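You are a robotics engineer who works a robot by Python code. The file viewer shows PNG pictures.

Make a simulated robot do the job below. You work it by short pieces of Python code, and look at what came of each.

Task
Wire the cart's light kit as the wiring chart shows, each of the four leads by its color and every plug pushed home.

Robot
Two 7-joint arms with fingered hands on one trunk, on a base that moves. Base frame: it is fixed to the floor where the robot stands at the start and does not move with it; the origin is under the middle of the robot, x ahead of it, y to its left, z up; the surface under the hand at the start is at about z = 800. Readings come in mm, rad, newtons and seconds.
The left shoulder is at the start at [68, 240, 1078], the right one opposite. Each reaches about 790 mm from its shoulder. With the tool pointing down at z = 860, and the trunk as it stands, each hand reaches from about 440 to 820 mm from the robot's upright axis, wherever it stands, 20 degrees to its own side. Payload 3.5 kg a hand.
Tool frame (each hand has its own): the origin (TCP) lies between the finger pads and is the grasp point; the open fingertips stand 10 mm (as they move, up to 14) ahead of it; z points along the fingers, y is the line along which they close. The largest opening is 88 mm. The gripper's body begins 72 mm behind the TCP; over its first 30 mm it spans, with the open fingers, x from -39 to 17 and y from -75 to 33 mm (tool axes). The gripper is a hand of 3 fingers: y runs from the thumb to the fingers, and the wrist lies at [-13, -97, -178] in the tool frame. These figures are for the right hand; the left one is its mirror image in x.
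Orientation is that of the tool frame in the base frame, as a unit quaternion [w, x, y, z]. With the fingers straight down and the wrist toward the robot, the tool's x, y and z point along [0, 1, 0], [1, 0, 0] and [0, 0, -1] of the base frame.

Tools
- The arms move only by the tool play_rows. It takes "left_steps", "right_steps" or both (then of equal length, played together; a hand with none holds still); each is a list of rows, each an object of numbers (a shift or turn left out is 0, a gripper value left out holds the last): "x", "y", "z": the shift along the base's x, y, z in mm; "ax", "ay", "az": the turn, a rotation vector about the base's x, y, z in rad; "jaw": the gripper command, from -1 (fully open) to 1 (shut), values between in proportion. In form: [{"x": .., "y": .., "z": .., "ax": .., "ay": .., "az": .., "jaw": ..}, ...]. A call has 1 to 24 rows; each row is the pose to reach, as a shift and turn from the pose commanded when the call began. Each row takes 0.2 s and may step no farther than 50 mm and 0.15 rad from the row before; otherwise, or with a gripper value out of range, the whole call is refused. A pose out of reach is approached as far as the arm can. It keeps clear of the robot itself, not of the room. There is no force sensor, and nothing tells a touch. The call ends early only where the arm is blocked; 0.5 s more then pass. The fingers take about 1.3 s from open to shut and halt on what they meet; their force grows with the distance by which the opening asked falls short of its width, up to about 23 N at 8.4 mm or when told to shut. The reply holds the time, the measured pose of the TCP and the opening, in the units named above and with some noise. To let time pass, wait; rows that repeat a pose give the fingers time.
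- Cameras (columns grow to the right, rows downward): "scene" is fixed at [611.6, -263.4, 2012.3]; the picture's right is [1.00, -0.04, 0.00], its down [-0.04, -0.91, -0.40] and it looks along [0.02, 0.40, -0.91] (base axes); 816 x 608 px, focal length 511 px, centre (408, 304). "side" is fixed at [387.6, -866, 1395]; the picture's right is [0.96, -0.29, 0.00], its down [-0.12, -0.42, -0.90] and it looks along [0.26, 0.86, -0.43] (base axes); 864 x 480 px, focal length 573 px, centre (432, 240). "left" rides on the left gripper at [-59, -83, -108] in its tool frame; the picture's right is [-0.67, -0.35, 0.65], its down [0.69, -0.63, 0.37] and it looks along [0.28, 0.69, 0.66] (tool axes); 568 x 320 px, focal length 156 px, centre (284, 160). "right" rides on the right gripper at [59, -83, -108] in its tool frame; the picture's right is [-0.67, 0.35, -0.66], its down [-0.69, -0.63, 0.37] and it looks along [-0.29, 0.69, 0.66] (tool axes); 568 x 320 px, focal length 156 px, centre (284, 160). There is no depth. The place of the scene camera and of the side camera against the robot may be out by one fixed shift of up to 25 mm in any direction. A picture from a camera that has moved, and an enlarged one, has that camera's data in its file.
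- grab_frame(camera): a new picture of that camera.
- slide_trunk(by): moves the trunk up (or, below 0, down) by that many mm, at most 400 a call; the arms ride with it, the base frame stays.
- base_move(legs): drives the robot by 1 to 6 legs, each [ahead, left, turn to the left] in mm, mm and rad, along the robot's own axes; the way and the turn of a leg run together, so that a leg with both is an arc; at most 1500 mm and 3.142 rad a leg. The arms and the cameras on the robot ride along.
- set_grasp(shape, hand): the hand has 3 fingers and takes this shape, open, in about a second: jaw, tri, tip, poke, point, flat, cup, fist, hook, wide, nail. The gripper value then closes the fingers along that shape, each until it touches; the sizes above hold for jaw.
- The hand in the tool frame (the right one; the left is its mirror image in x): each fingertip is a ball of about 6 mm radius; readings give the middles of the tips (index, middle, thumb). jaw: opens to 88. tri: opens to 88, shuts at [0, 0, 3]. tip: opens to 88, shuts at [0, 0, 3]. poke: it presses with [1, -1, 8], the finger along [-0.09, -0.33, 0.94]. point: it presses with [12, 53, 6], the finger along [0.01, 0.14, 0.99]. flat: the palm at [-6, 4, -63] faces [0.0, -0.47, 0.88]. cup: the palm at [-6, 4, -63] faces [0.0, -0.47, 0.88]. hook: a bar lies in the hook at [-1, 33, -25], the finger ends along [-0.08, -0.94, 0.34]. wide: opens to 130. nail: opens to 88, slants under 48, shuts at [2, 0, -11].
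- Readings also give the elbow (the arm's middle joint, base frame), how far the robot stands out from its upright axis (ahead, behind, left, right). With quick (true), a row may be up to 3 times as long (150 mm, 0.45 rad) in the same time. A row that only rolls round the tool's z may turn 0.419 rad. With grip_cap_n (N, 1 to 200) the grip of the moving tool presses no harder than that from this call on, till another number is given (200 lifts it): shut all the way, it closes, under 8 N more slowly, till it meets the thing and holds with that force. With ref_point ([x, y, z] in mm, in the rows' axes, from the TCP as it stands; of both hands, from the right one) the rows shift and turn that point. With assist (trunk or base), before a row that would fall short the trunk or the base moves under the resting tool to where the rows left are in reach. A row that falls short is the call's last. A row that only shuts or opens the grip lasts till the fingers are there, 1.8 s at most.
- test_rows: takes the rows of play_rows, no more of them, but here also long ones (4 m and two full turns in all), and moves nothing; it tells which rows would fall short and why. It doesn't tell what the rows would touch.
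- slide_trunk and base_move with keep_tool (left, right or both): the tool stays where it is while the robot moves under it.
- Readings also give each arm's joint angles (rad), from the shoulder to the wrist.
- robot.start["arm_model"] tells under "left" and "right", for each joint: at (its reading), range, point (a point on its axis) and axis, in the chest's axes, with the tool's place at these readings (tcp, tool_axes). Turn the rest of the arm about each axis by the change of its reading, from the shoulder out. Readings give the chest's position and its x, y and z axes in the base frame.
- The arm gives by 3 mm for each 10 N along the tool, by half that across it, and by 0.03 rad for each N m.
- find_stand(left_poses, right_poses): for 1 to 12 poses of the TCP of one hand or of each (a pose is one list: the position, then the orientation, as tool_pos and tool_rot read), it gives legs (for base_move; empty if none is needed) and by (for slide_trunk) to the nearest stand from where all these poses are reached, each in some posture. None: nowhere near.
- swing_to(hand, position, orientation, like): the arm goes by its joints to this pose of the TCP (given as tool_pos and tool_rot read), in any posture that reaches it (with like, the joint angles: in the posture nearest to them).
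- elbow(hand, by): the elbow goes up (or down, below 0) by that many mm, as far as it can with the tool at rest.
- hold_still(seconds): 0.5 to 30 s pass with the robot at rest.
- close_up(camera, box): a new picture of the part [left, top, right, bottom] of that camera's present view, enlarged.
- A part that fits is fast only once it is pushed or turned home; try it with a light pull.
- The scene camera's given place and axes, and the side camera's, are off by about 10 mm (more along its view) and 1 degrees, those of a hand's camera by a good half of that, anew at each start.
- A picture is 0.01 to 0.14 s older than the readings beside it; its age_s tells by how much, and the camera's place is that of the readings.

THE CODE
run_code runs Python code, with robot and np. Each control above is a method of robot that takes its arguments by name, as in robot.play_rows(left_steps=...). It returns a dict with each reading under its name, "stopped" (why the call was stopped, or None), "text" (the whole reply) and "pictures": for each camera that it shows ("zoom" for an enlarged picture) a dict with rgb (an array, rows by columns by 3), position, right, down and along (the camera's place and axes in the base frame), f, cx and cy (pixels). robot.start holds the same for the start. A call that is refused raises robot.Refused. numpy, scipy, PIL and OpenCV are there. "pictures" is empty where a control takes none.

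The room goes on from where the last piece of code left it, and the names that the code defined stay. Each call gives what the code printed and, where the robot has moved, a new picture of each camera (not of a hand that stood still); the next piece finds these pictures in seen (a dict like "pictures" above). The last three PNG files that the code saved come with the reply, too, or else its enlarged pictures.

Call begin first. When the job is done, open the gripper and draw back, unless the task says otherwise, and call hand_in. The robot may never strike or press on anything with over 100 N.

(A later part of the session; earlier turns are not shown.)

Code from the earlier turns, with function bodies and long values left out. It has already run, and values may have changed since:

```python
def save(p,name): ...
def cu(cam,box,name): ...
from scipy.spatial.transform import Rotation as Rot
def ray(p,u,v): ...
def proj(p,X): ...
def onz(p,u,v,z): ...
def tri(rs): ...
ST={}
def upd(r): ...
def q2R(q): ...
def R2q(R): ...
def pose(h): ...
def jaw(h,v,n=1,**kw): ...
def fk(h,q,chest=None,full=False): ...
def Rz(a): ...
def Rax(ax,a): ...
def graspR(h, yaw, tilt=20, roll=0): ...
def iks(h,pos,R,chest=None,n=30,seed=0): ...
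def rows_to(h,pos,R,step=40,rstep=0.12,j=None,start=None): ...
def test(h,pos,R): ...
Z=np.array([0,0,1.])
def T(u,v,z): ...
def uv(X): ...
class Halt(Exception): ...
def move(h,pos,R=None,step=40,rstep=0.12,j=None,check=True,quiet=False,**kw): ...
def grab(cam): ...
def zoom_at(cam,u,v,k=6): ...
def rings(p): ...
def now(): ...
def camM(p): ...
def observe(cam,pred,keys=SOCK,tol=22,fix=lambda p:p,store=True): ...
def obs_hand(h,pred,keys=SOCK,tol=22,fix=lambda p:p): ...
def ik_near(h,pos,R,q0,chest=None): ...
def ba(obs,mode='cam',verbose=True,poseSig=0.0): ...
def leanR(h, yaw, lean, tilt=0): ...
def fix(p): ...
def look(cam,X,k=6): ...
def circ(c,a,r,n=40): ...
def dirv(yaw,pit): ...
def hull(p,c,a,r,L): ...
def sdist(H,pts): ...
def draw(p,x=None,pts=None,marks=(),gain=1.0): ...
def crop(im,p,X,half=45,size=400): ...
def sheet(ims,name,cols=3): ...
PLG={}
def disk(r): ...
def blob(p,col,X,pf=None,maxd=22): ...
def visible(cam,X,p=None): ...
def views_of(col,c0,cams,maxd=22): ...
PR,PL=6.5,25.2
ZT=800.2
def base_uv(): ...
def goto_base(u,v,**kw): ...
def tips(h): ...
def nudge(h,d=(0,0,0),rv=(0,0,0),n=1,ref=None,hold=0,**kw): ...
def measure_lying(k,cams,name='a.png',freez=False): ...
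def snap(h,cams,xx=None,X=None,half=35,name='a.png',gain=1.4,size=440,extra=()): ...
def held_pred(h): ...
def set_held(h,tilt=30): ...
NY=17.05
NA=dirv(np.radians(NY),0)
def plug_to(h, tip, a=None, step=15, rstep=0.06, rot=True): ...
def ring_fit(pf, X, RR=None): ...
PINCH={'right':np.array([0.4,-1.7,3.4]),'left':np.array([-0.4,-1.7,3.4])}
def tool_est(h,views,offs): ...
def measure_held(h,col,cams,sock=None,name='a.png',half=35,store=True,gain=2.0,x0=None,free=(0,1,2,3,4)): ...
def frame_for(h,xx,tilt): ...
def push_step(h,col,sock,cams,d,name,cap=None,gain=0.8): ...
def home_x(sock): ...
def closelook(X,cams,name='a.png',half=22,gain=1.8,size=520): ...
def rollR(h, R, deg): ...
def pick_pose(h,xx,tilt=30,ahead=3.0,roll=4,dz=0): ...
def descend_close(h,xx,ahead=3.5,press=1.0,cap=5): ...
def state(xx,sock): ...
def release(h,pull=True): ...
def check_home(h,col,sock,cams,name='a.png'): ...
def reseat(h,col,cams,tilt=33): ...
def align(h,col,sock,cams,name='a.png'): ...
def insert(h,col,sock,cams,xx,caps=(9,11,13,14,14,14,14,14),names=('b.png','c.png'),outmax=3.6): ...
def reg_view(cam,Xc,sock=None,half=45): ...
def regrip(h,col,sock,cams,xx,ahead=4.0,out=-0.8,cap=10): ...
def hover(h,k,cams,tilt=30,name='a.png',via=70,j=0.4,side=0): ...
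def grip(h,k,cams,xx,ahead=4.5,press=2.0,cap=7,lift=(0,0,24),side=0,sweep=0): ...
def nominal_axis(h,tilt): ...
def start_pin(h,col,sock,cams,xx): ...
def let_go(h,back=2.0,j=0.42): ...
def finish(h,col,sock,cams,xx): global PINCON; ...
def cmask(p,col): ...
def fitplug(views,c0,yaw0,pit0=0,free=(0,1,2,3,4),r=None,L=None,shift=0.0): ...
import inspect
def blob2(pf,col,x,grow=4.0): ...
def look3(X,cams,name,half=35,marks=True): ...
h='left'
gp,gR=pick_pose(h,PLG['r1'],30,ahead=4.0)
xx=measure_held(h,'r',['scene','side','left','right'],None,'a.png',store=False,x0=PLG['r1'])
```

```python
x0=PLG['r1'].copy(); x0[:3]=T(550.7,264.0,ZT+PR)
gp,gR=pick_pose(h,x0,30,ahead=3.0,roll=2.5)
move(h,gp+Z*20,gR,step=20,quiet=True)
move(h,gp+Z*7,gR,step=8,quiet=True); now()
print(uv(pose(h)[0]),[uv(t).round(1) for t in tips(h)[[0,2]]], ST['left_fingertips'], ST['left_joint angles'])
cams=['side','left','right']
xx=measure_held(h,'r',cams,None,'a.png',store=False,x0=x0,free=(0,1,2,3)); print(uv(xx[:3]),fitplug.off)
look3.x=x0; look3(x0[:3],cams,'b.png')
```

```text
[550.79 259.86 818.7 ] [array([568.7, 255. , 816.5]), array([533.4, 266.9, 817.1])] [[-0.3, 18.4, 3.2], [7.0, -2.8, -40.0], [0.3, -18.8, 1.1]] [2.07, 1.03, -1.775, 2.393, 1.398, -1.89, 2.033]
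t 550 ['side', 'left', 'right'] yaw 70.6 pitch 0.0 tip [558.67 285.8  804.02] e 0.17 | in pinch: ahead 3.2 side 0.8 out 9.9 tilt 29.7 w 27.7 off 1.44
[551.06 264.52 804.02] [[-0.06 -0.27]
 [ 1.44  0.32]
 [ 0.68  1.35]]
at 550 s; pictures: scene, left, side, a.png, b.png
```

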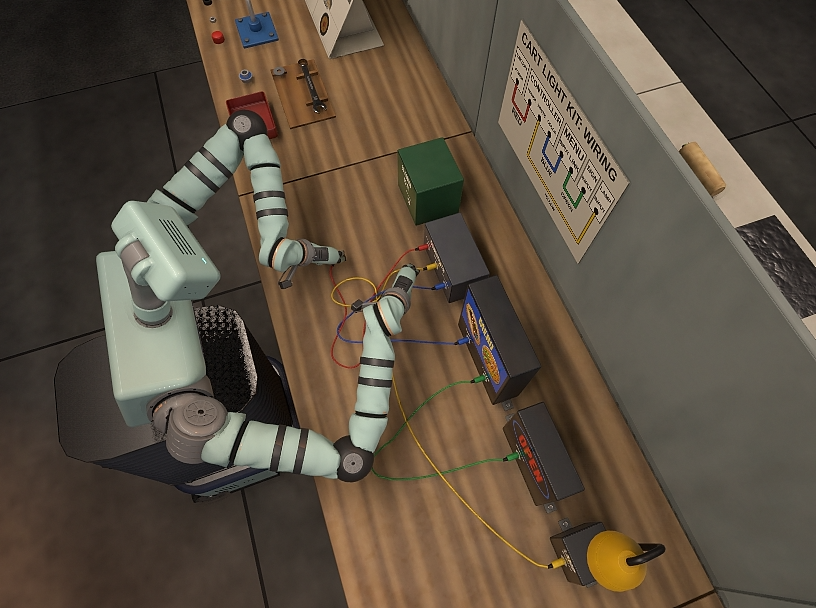

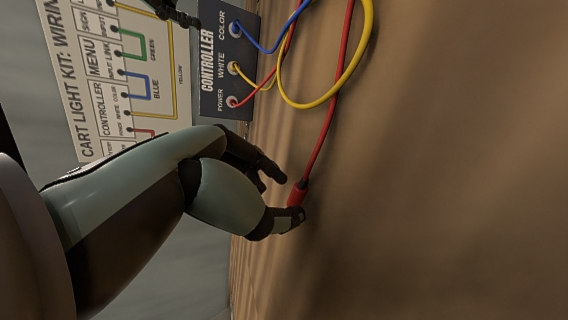

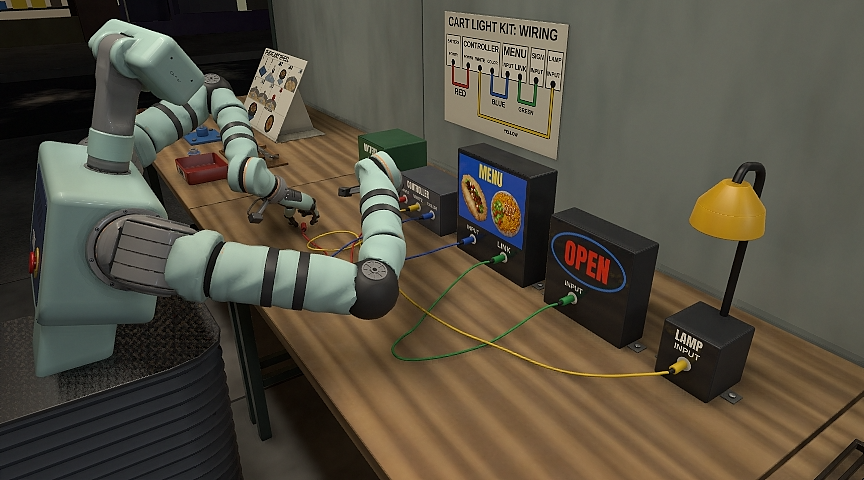

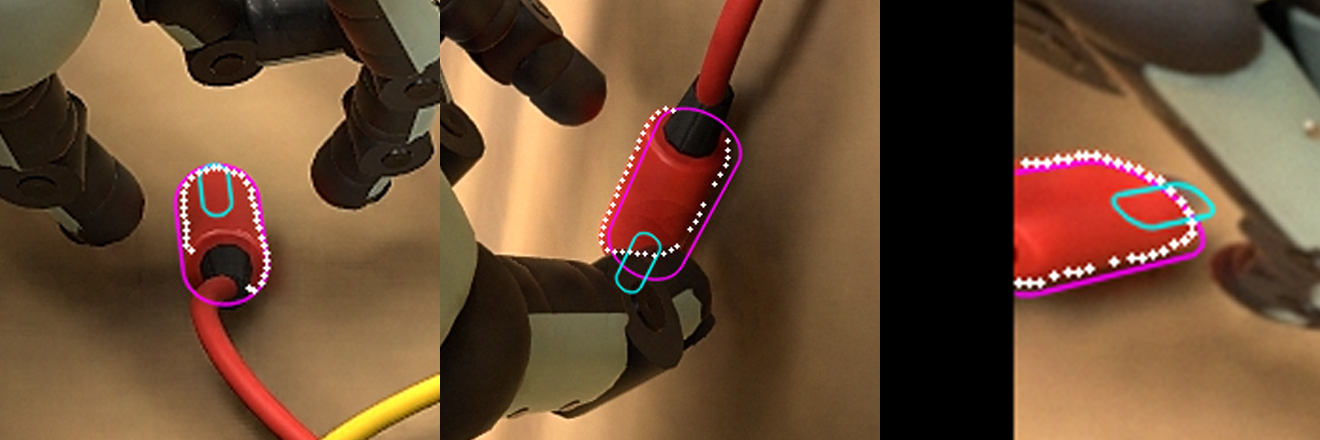

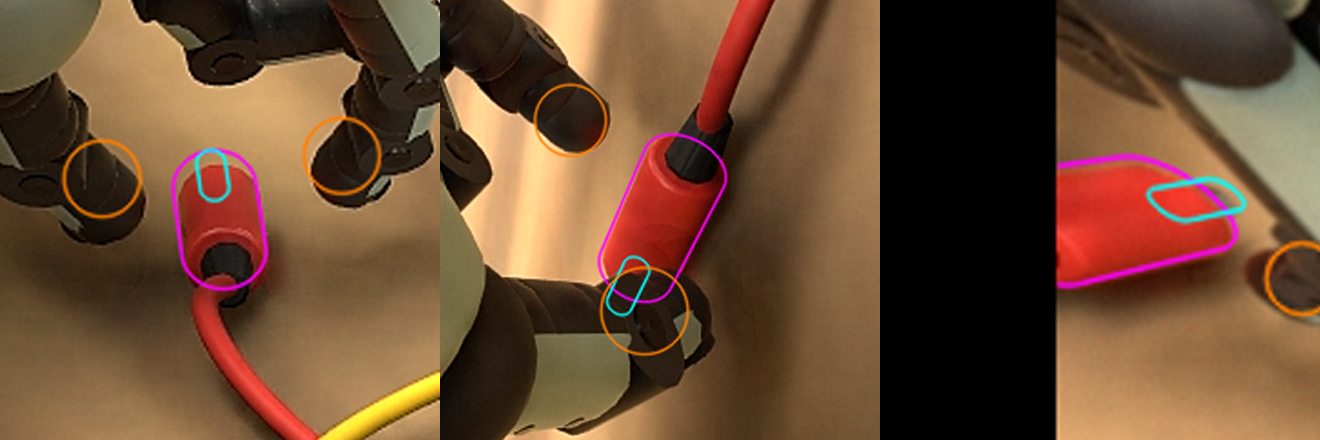

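```python
p,R=pose(h)
a_=np.cross(R[:,1],Z); a_/=np.linalg.norm(a_)
f0=np.array(ST[h+'_fingertips'])
nudge(h,-Z*4+T(0.3,-0.3,0),-a_*np.radians(2.5),n=2); now()
print('down',uv(pose(h)[0]),[uv(t).round(1) for t in tips(h)[[0,2]]],(np.array(ST[h+'_fingertips'])-f0)[[0,2]].ravel())
for i in range(3):
    nudge(h,-Z*2.2,n=1); now()
    print('down',uv(pose(h)[0]),[uv(t).round(1) for t in tips(h)[[0,2]]],(np.array(ST[h+'_fingertips'])-f0)[[0,2]].ravel())
look3(x0[:3],cams,'b.png')
```

```text
down [551.5  259.43 813.3 ] [array([569.3, 254.5, 810.3]), array([534. , 266.5, 812.6])] [0. 0. 0. 0. 0. 0.]
down [552.32 257.71 813.3 ] [array([570.1, 252.8, 810.3]), array([534.9, 264.7, 812.6])] [0. 0. 0. 0. 0. 0.]
down [551.82 257.76 810.1 ] [array([569.6, 252.9, 807.1]), array([534.4, 264.8, 809.4])] [0. 0. 0. 0. 0. 0.]
down [551.08 258.1  809.6 ] [array([568.9, 252.7, 806.6]), array([534.8, 266. , 808. ])] [-0.4  0.2 -0.1  0.6  0.8  1.3]
at 555 s; pictures: scene, left, side, b.png
```

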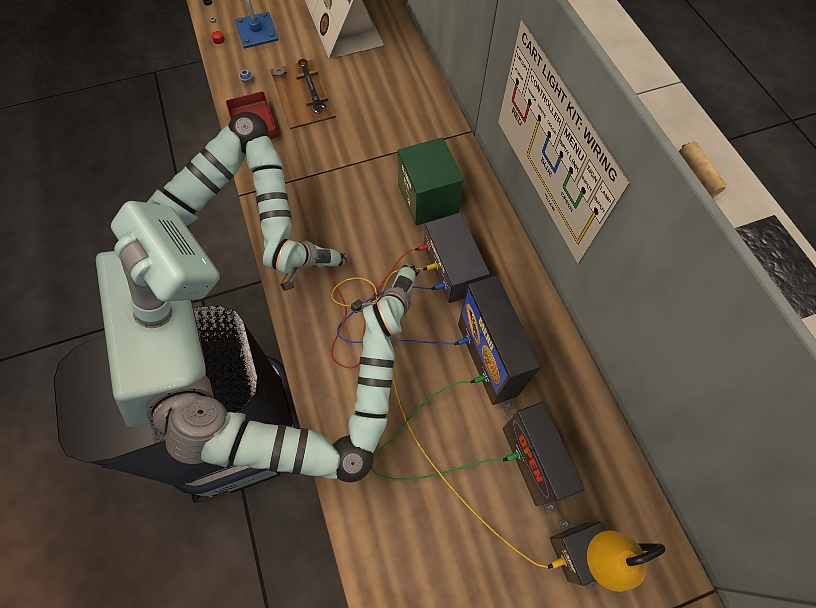

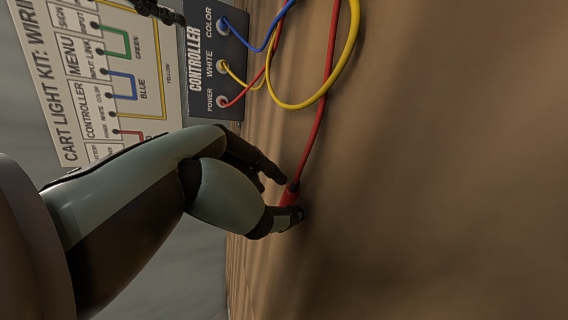

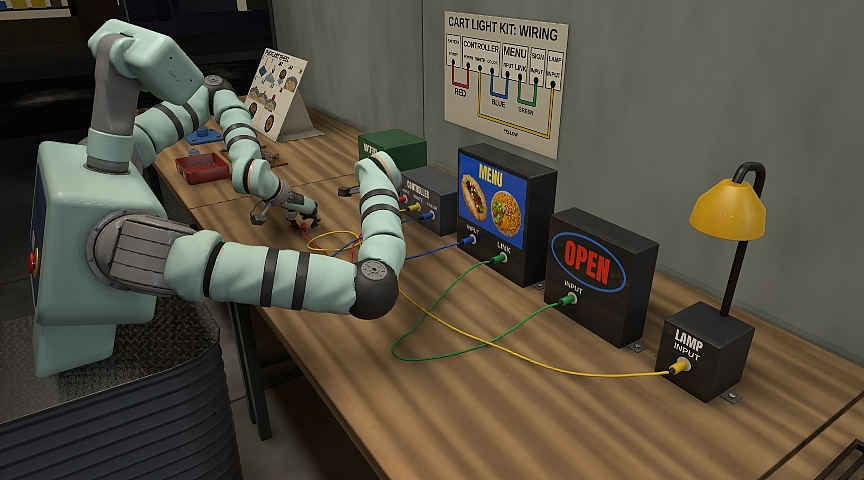

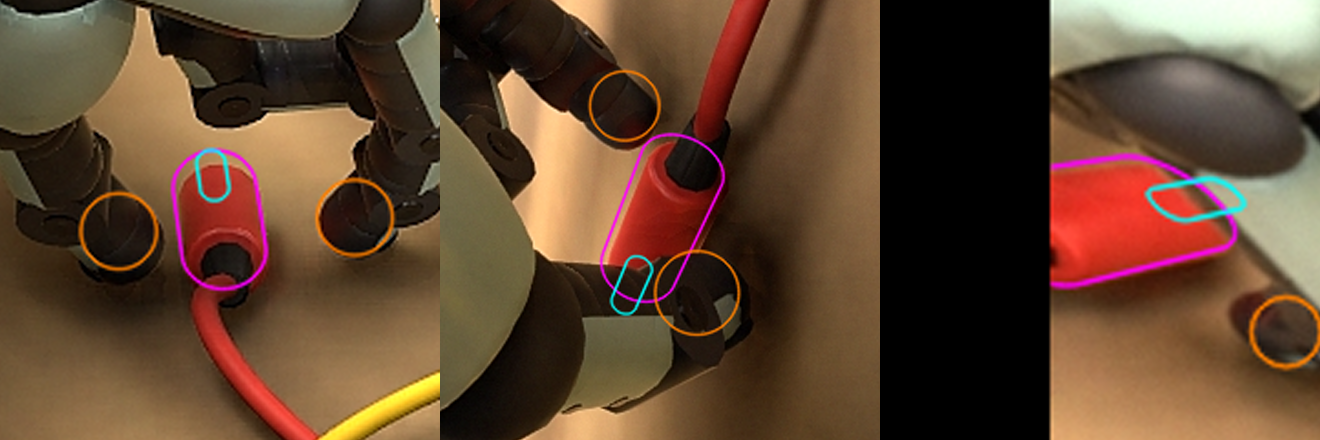

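```python
nudge(h,-Z*1.0,n=1)
jaw(h,1,1,grip_cap_n=7); now()
print('shut',uv(pose(h)[0]),[uv(t)[2].round(1) for t in tips(h)[[0,2]]],ST[h+'_fingertips'])
nudge(h,Z*6,n=1); nudge(h,Z*12,n=1,grip_cap_n=8); now()
print('up',uv(pose(h)[0]),ST[h+'_fingertips'])
p,R=pose(h); x1=x0.copy(); x1[:3]=p+R@PINCH[h]+dirv(x0[3],0)*4-Z*1
xx=measure_held(h,'r',cams,None,'b.png',x0=x1); print(fitplug.off)
```

```text
shut [552.78 257.15 809.9 ] [np.float64(808.3), np.float64(809.5)] [[-0.7, 11.8, 1.5], [6.3, -3.4, -48.2], [0.0, -8.4, 0.4]]
up [550.65 259.07 825.3 ] [[-0.5, 12.2, 3.1], [7.2, -2.5, -45.5], [0.0, -9.4, 0.4]]
t 558 ['side', 'left', 'right'] yaw 72.6 pitch -4.8 tip [559.99 285.32 818.08] e 0.17 | in pinch: ahead 4.6 side 2.6 out 2.1 tilt 34.5 w 15.4 off 1.28
[[-0.31 -0.06]
 [-0.03 -0.82]
 [ 0.42  1.28]]
at 558 s; pictures: scene, left, side, b.png
```

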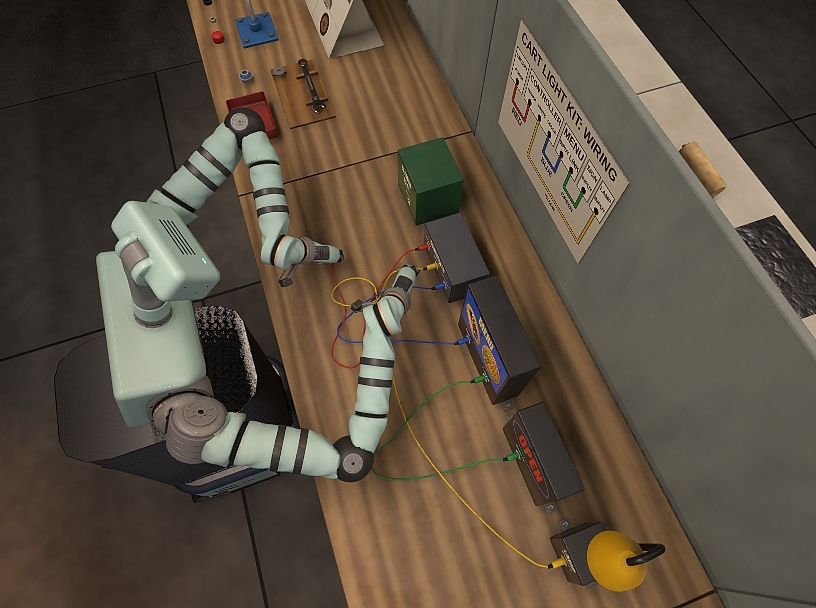

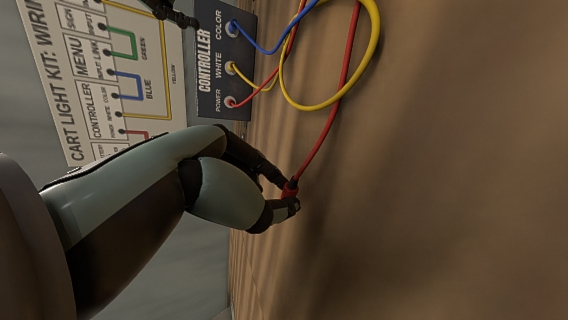

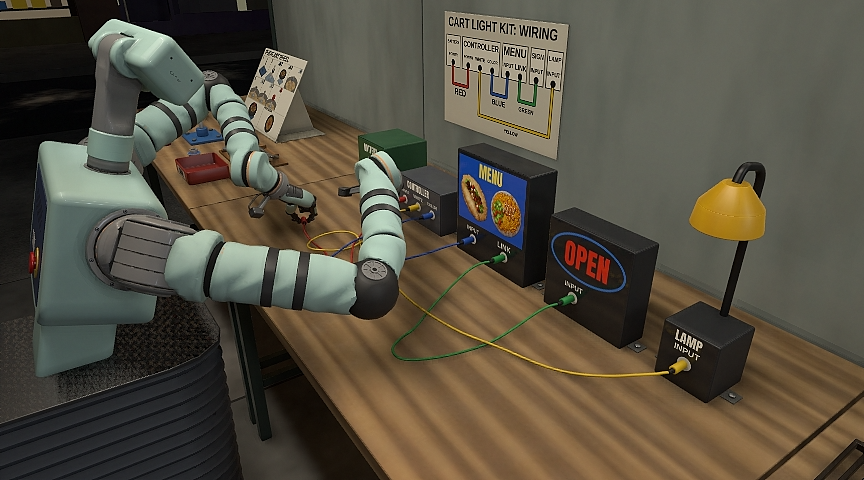

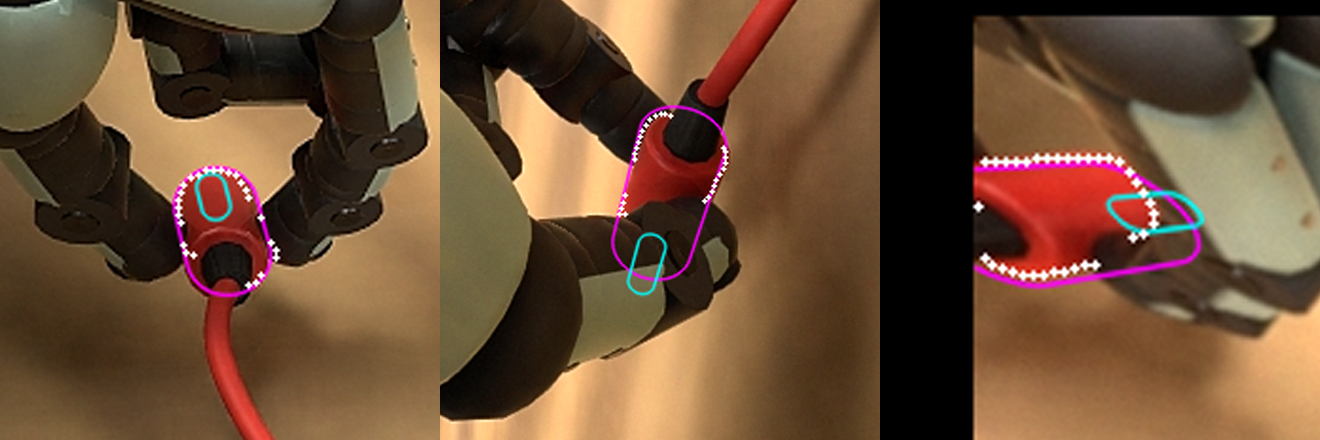

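```python
now(); print(ST[h+'_grip_width'],ST[h+'_fingertips'])
jaw(h,1,1,grip_cap_n=8); now(); print(ST[h+'_grip_width'],ST[h+'_fingertips'])
xx=measure_held(h,'r',cams,None,'b.png'); print(fitplug.off)
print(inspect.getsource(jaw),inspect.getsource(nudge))
```

```text
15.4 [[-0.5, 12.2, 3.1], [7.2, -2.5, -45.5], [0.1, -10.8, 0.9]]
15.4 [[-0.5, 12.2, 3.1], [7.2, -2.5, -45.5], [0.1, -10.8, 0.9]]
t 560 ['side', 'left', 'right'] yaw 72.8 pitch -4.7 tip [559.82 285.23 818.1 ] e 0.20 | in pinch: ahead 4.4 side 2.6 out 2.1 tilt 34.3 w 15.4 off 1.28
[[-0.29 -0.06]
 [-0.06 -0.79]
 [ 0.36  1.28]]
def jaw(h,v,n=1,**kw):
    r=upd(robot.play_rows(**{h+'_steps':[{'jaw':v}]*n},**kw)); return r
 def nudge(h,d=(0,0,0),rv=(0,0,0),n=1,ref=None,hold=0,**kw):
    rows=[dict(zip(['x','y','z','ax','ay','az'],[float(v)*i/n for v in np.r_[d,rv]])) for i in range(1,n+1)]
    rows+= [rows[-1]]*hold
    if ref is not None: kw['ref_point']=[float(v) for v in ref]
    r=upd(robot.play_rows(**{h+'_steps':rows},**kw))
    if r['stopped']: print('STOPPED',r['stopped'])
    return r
at 560 s; pictures: scene, side, b.png
```

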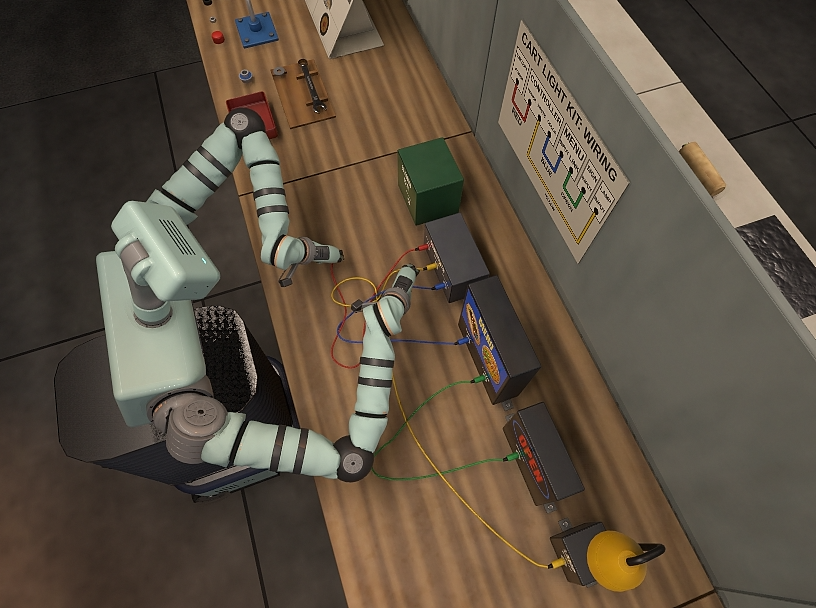

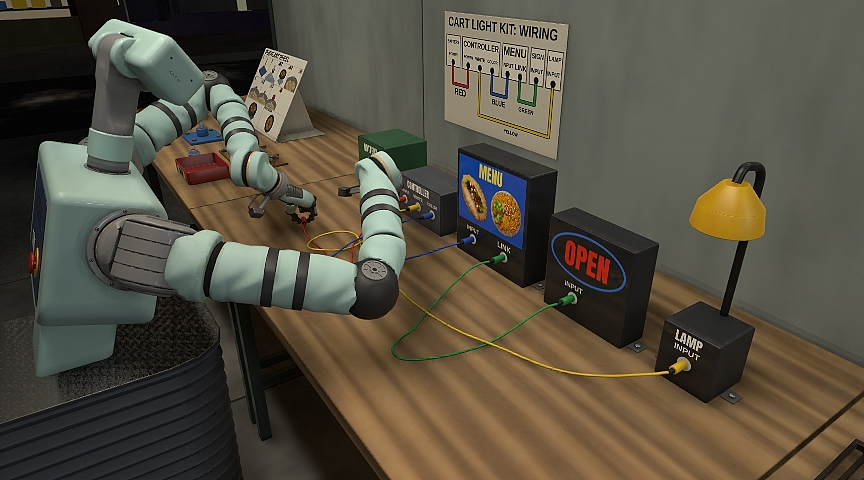

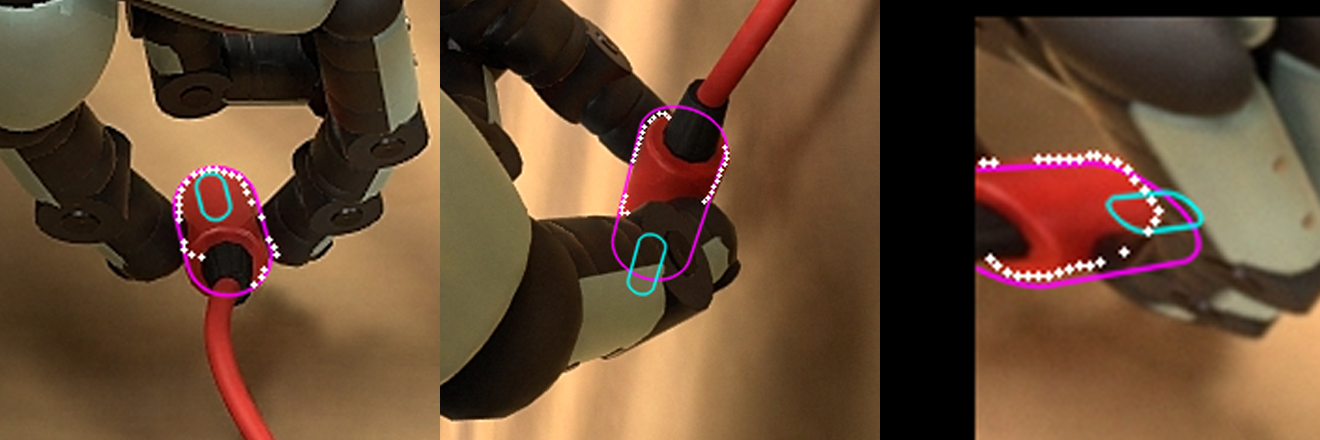

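```python
jaw(h,1,2,grip_cap_n=10); now(); print(ST[h+'_grip_width'],ST[h+'_fingertips'])
xx=measure_held(h,'r',cams,None,'b.png'); print(fitplug.off)
```

```text
14.5 [[0.5, 11.0, 3.7], [7.1, -2.1, -47.1], [-0.2, -9.5, 1.4]]
t 561 ['side', 'left', 'right'] yaw 72.4 pitch -5.4 tip [559.8  285.09 817.77] e 0.20 | in pinch: ahead 4.7 side 2.4 out 1.5 tilt 34.8 w 14.5 off 1.27
[[-0.34 -0.12]
 [-0.02 -1.03]
 [ 0.11  1.27]]
at 561 s; pictures: scene, side, b.png
```

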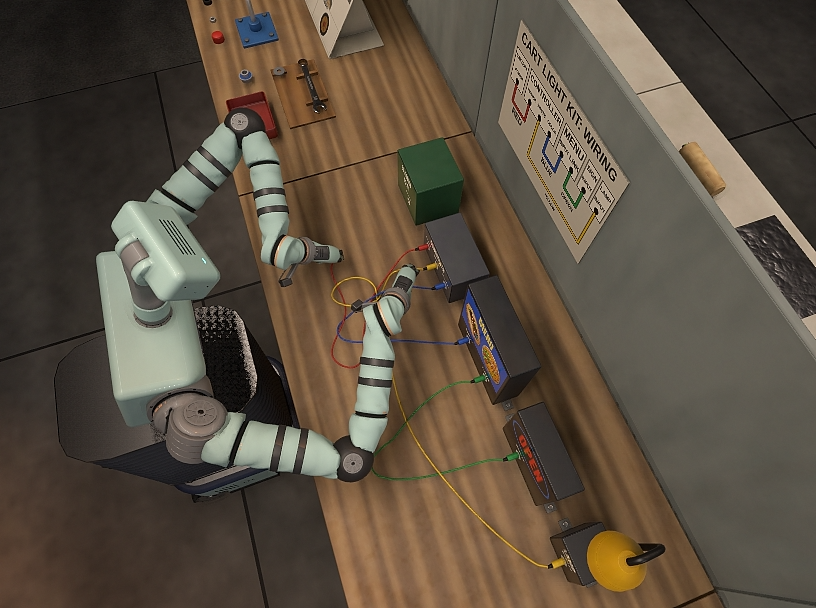

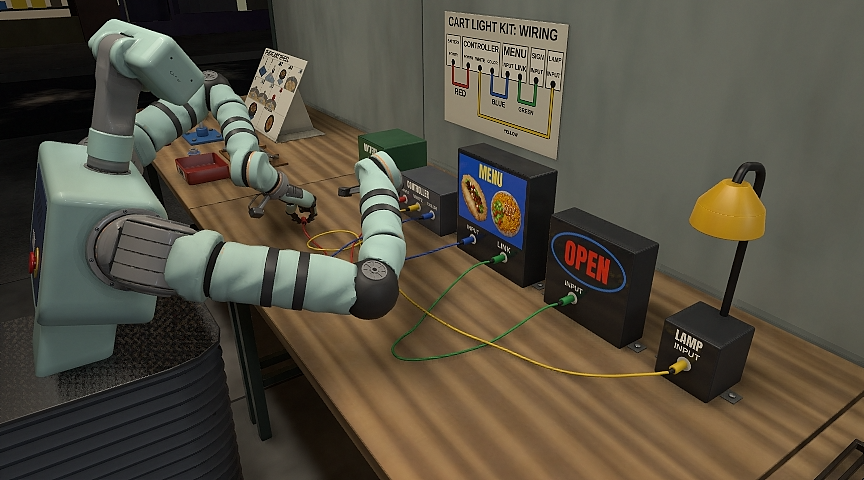

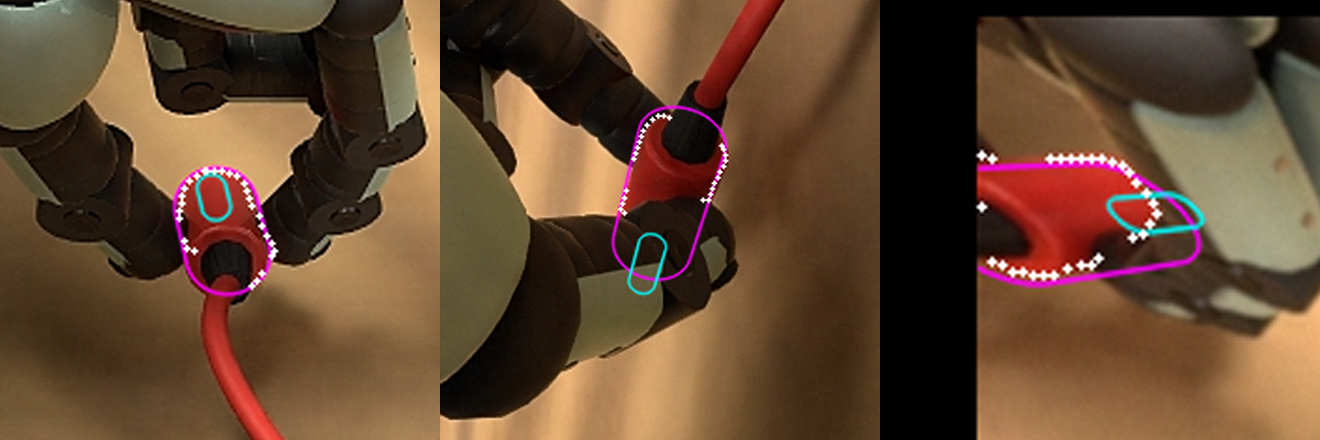

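```python
nominal_axis(h,31)
move(h,T(640,305,835),graspR(h,17.3+35,30),step=30)
move(h,T(722,343,845),graspR(h,NY,30),step=30); now()
print(ST[h+'_grip_width'],ST[h+'_fingertips'])
cams=['scene','left','right']
xx=measure_held(h,'r',cams+['side'],None,'a.png')
```

```text
left at uv [640.02 306.23 835.3 ] err [0.02 1.23 0.3 ] ang 0.2 w 11.5
left at uv [723.22 342.   842.5 ] err [ 1.22 -1.   -2.5 ] ang 0.1 w 10.8
9.2 [[0.2, 10.2, 3.8], [7.7, -1.7, -49.0], [0.1, -9.7, 1.2]]
t 565 ['scene', 'left', 'right'] yaw 2.8 pitch -0.1 tip [751.01 342.78 836.23] e 0.21 | in pinch: ahead 4.4 side 1.6 out 3.5 tilt 30.1 w 9.2 off 0.74
at 565 s; pictures: scene, left, side, a.png
```

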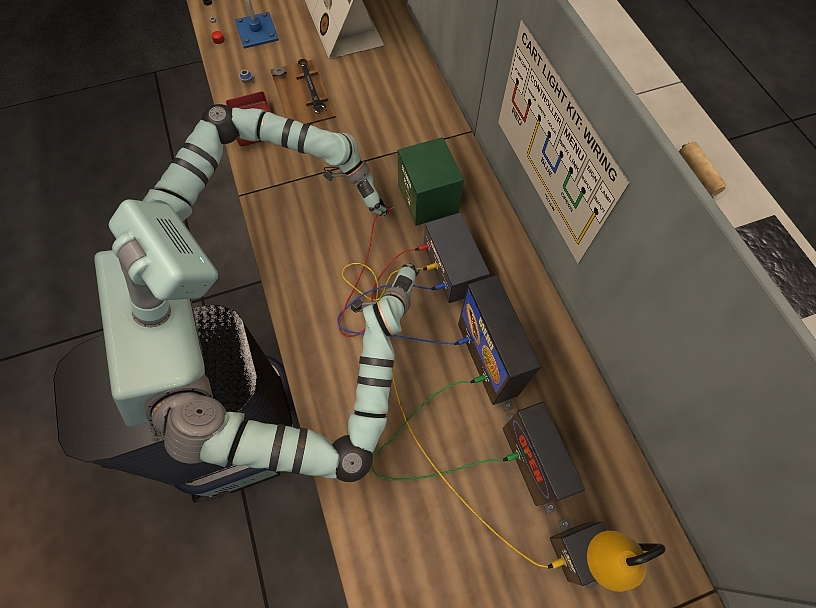

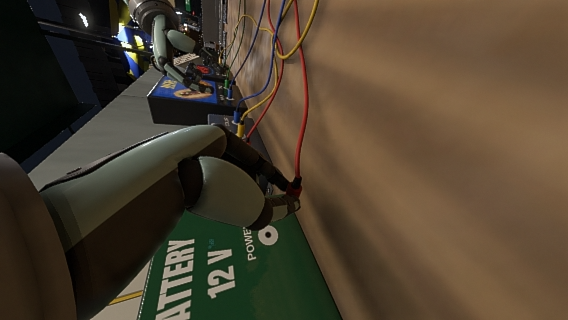

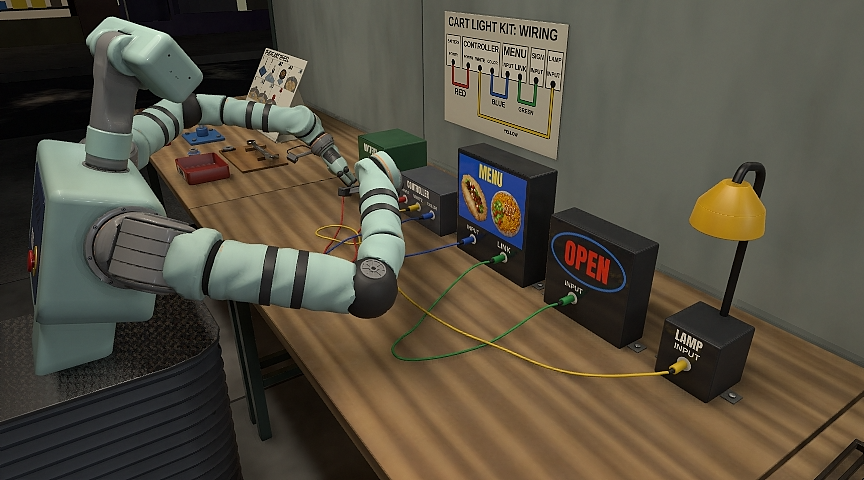

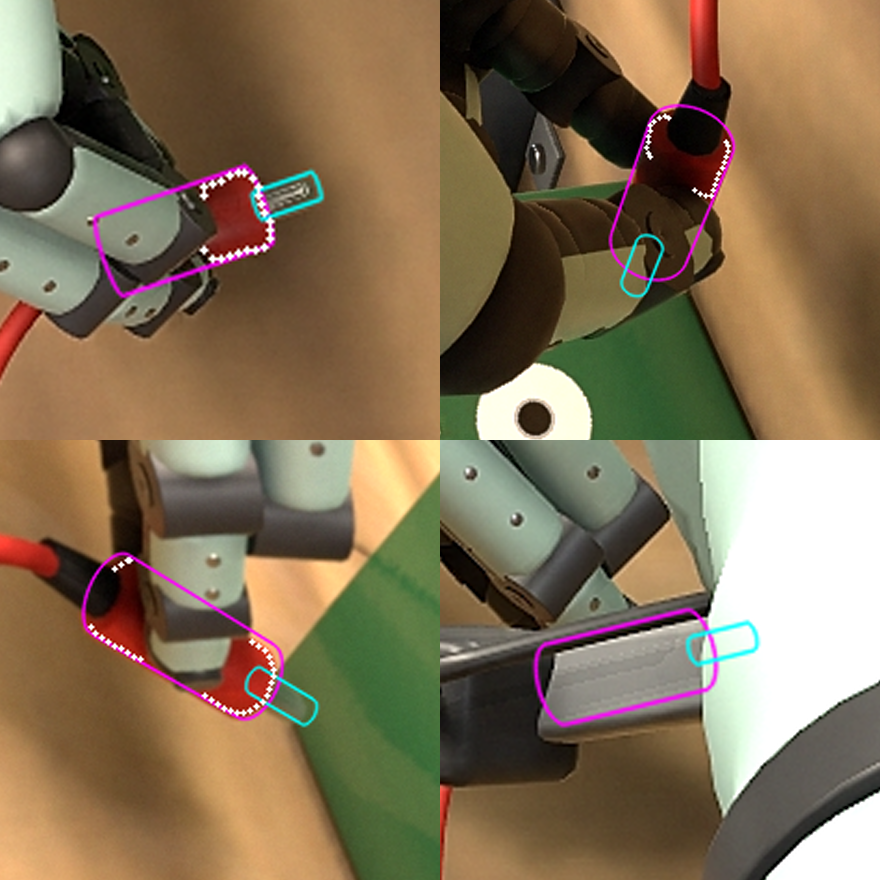

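```python
nudge(h,-Z*26,n=3); nudge(h,-Z*6,n=2); now()
print(uv(pose(h)[0]),[uv(t).round(1) for t in tips(h)[[0,2]]],ST[h+'_grip_width'],ST[h+'_fingertips'])
xx=measure_held(h,'r',cams,None,'a.png')
cu('scene',[300,190,460,370],'b.png')
```

```text
[723.39 342.89 812.7 ] [array([724.2, 334.7, 809.9]), array([725.2, 350.9, 811.8])] 9.2 [[-0.7, 8.2, 2.8], [7.3, -1.8, -48.4], [1.1, -8.0, 1.7]]
t 568 ['scene', 'left', 'right'] yaw 1.8 pitch -0.9 tip [752.09 342.68 804.86] e 0.17 | in pinch: ahead 5.2 side 1.8 out 4.6 tilt 31.3 w 9.2 off 0.46
at 567 s; pictures: scene, left, side, a.png, b.png
```

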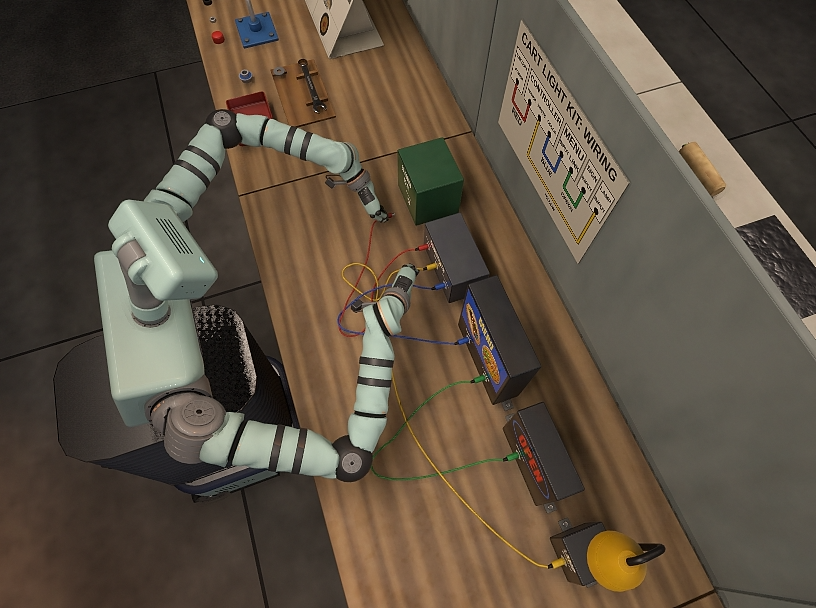

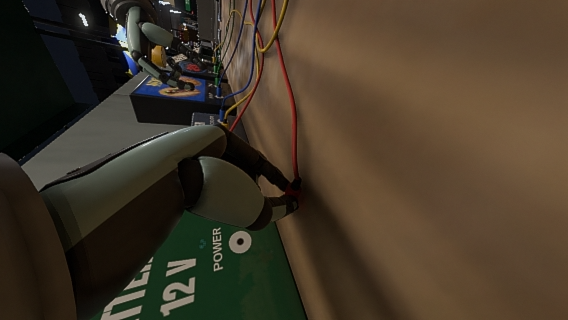

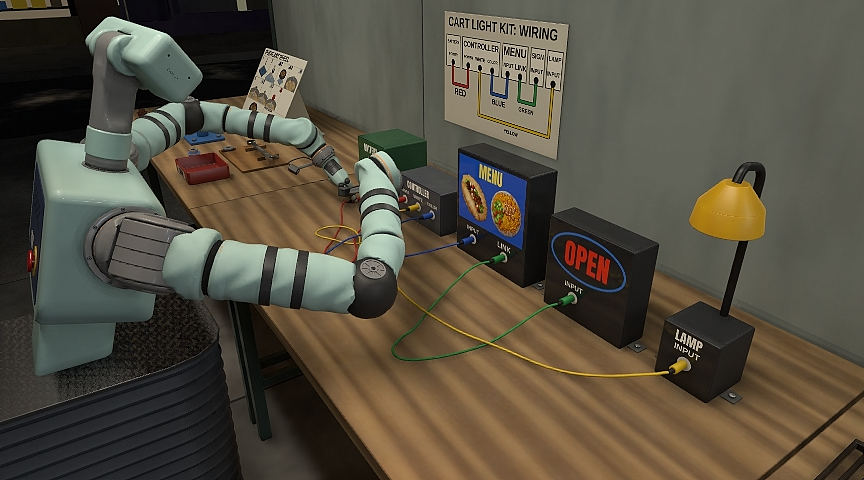

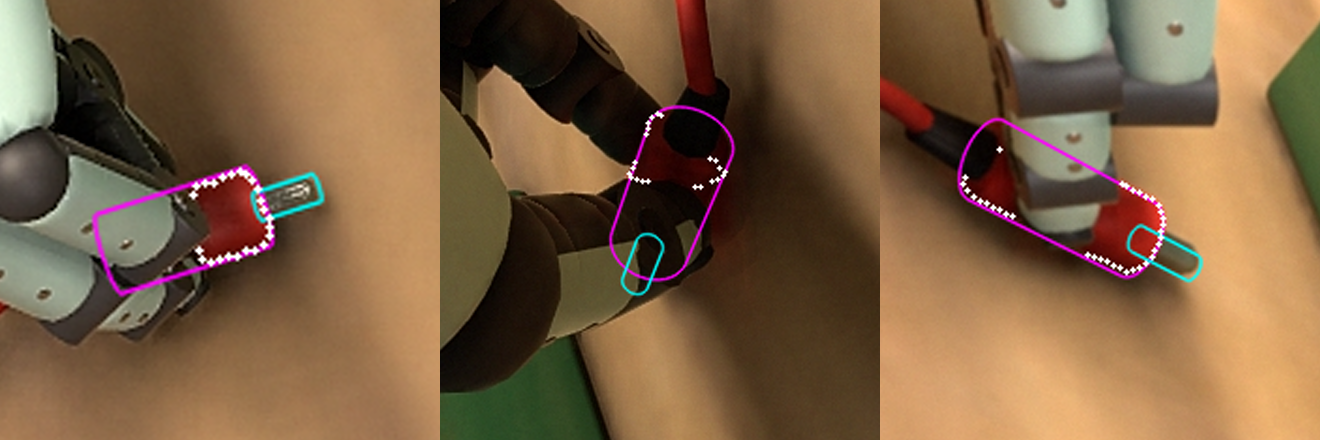

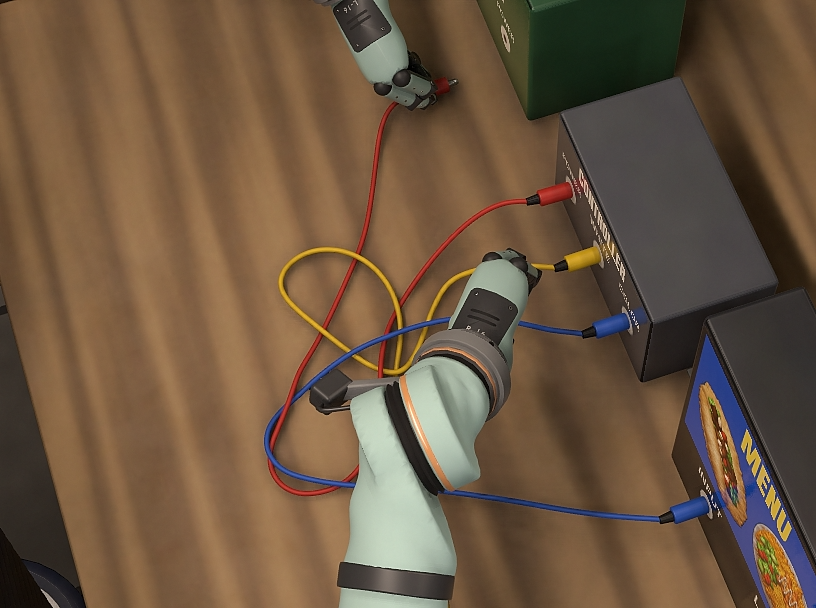

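```python
nudge(h,Z*3,n=1)
nudge(h,T(-5,58,0),n=3); nudge(h,T(8,-58,0),n=3); nudge(h,-Z*3,n=1); now()
print(uv(pose(h)[0]),[uv(t).round(1) for t in tips(h)[[0,2]]],ST[h+'_grip_width'],ST[h+'_fingertips'])
x1=held_pred(h)
jaw(h,0.42,2); nudge(h,Z*4,n=1); now()
x1[2]=ZT+PR; x1[4]=0
xx=measure_held(h,'r',cams,None,'a.png',store=False,x0=x1,free=(0,1,2,3)); print(uv(xx[:3]),fitplug.off)
cu('scene',[300,170,460,350],'b.png')
```

```text
[725.95 341.36 813.4 ] [array([726.6, 332.4, 809.5]), array([727.3, 350.1, 812.3])] 10.7 [[-1.4, 9.0, 3.7], [6.5, -2.8, -44.6], [0.6, -8.7, 1.6]]
t 574 ['scene', 'left', 'right'] yaw -4.1 pitch 0.0 tip [754.83 342.88 806.29] e 0.17 | in pinch: ahead 5.5 side -2.1 out 6.8 tilt 29.9 w 21.9 off 0.56
[732.3  344.58 806.29] [[-0.06 -0.13]
 [ 0.55 -0.21]
 [ 0.56  0.17]]
at 574 s; pictures: scene, left, side, a.png, b.png
```

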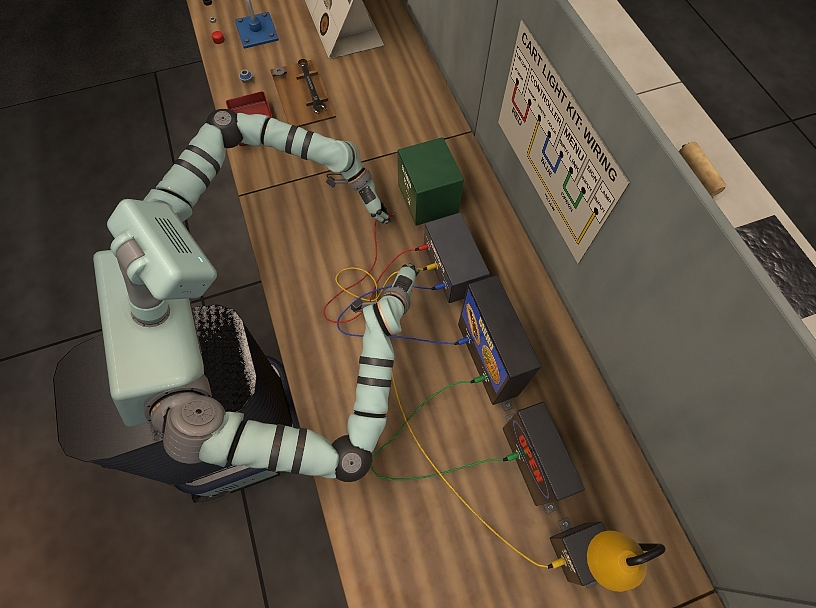

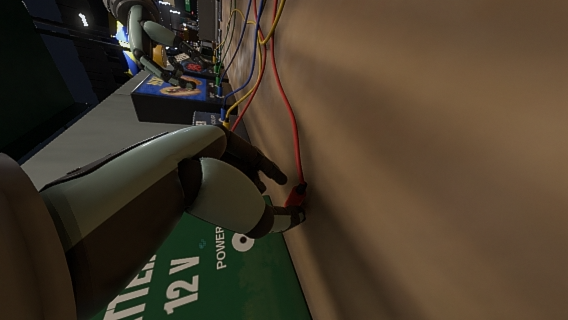

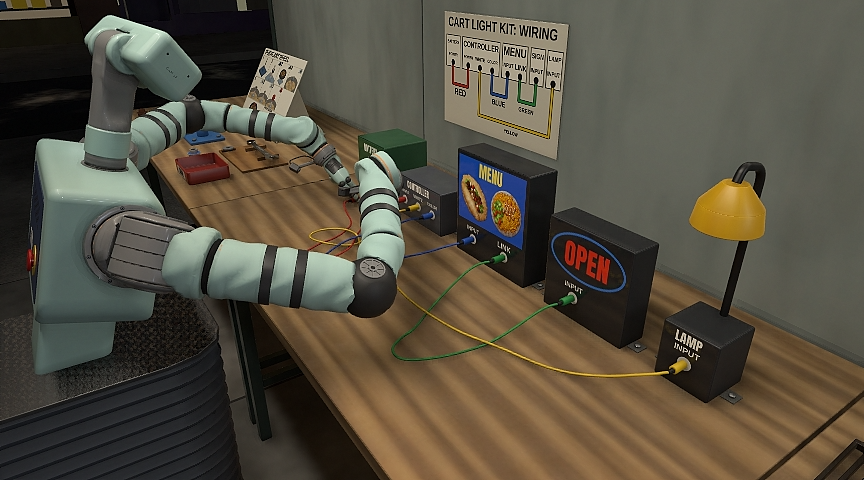

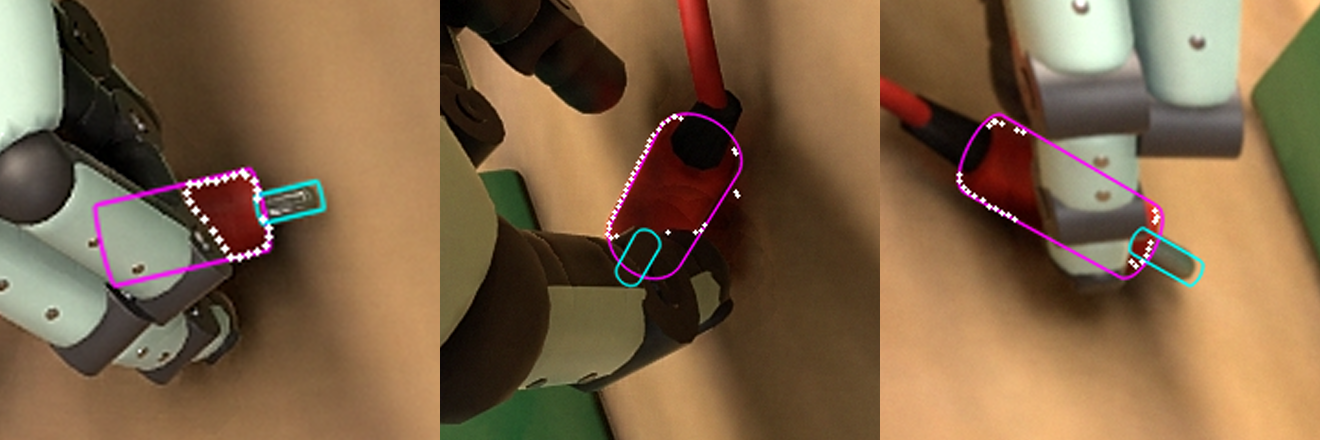

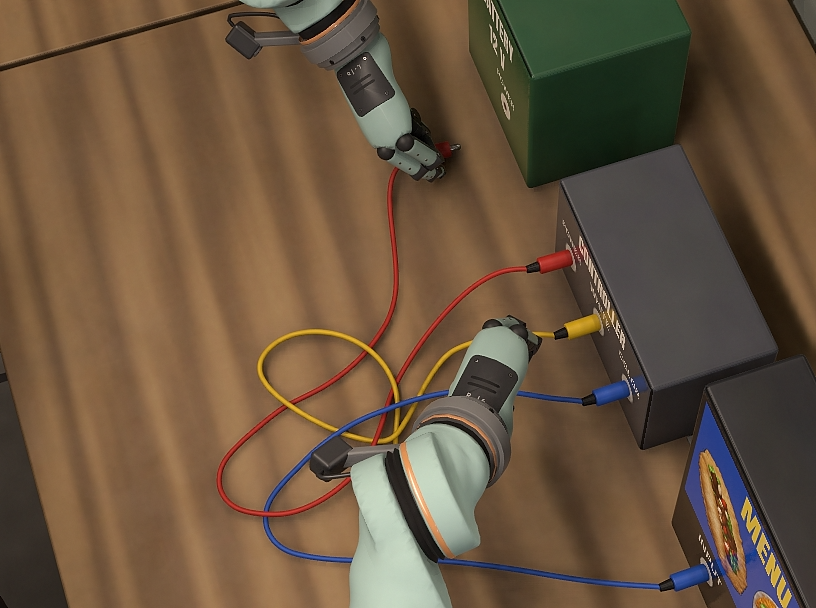

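```python
p,R=pose(h); print([uv(t).round(1) for t in tips(h)[[0,2]]])
Rn=rollR(h,graspR(h,np.degrees(xx[3]),30),1.0); rv=Rot.from_matrix(Rn@R.T).as_rotvec(); print(uv(np.degrees(rv)))
d=measure_held.d-dirv(xx[3],0)*4.5; d[2]=0
nudge(h,d,rv,n=2); now()
f0=np.array(ST[h+'_fingertips'])
print('over',uv(pose(h)[0]),[uv(t).round(1) for t in tips(h)[[0,2]]],f0)
for dz in (4.5,2,1.5):
    nudge(h,-Z*dz,n=1); now()
    print('down',uv(pose(h)[0]),[uv(t).round(1) for t in tips(h)[[0,2]]],(np.array(ST[h+'_fingertips'])-f0)[[0,2]].ravel())
xx=measure_held(h,'r',cams,None,'a.png',store=False,x0=xx,free=(0,1,2,3)); print(uv(xx[:3]),fitplug.off)
```

```text
[array([727.7, 323.2, 811.8]), array([727.7, 361. , 812.6])]
[-0.99  0.05 -3.92]
over [726.6  343.78 814.7 ] [array([727.2, 324.9, 811.3]), array([729.7, 362.7, 811.4])] [[ -0.2  18.7   4.2]
 [  7.8  -3.  -39.7]
 [  0.  -19.1   3.4]]
down [726.93 344.83 810.5 ] [array([727.5, 326. , 807.1]), array([730. , 363.7, 807.2])] [0. 0. 0. 0. 0. 0.]
down [727.56 343.48 810.  ] [array([728.1, 324.6, 806.6]), array([729.2, 363.3, 807.6])] [ 0.   0.   0.  -0.8 -0.8 -1.5]
down [727.02 343.44 810.2 ] [array([727. , 324.7, 807.7]), array([731. , 363.9, 808.2])] [ 0.  -0.1 -1.1  1.3 -1.6 -0.7]
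t 579 ['scene', 'left', 'right'] yaw -3.9 pitch 0.0 tip [754.77 343.33 805.98] e 0.15 | in pinch: ahead 5.0 side -0.1 out 1.3 tilt 30.4 w 26.4 off 0.37
[732.23 344.96 805.98] [[-0.23 -0.09]
 [ 0.03 -0.37]
 [ 0.25  0.03]]
at 579 s; pictures: scene, left, side, a.png
```

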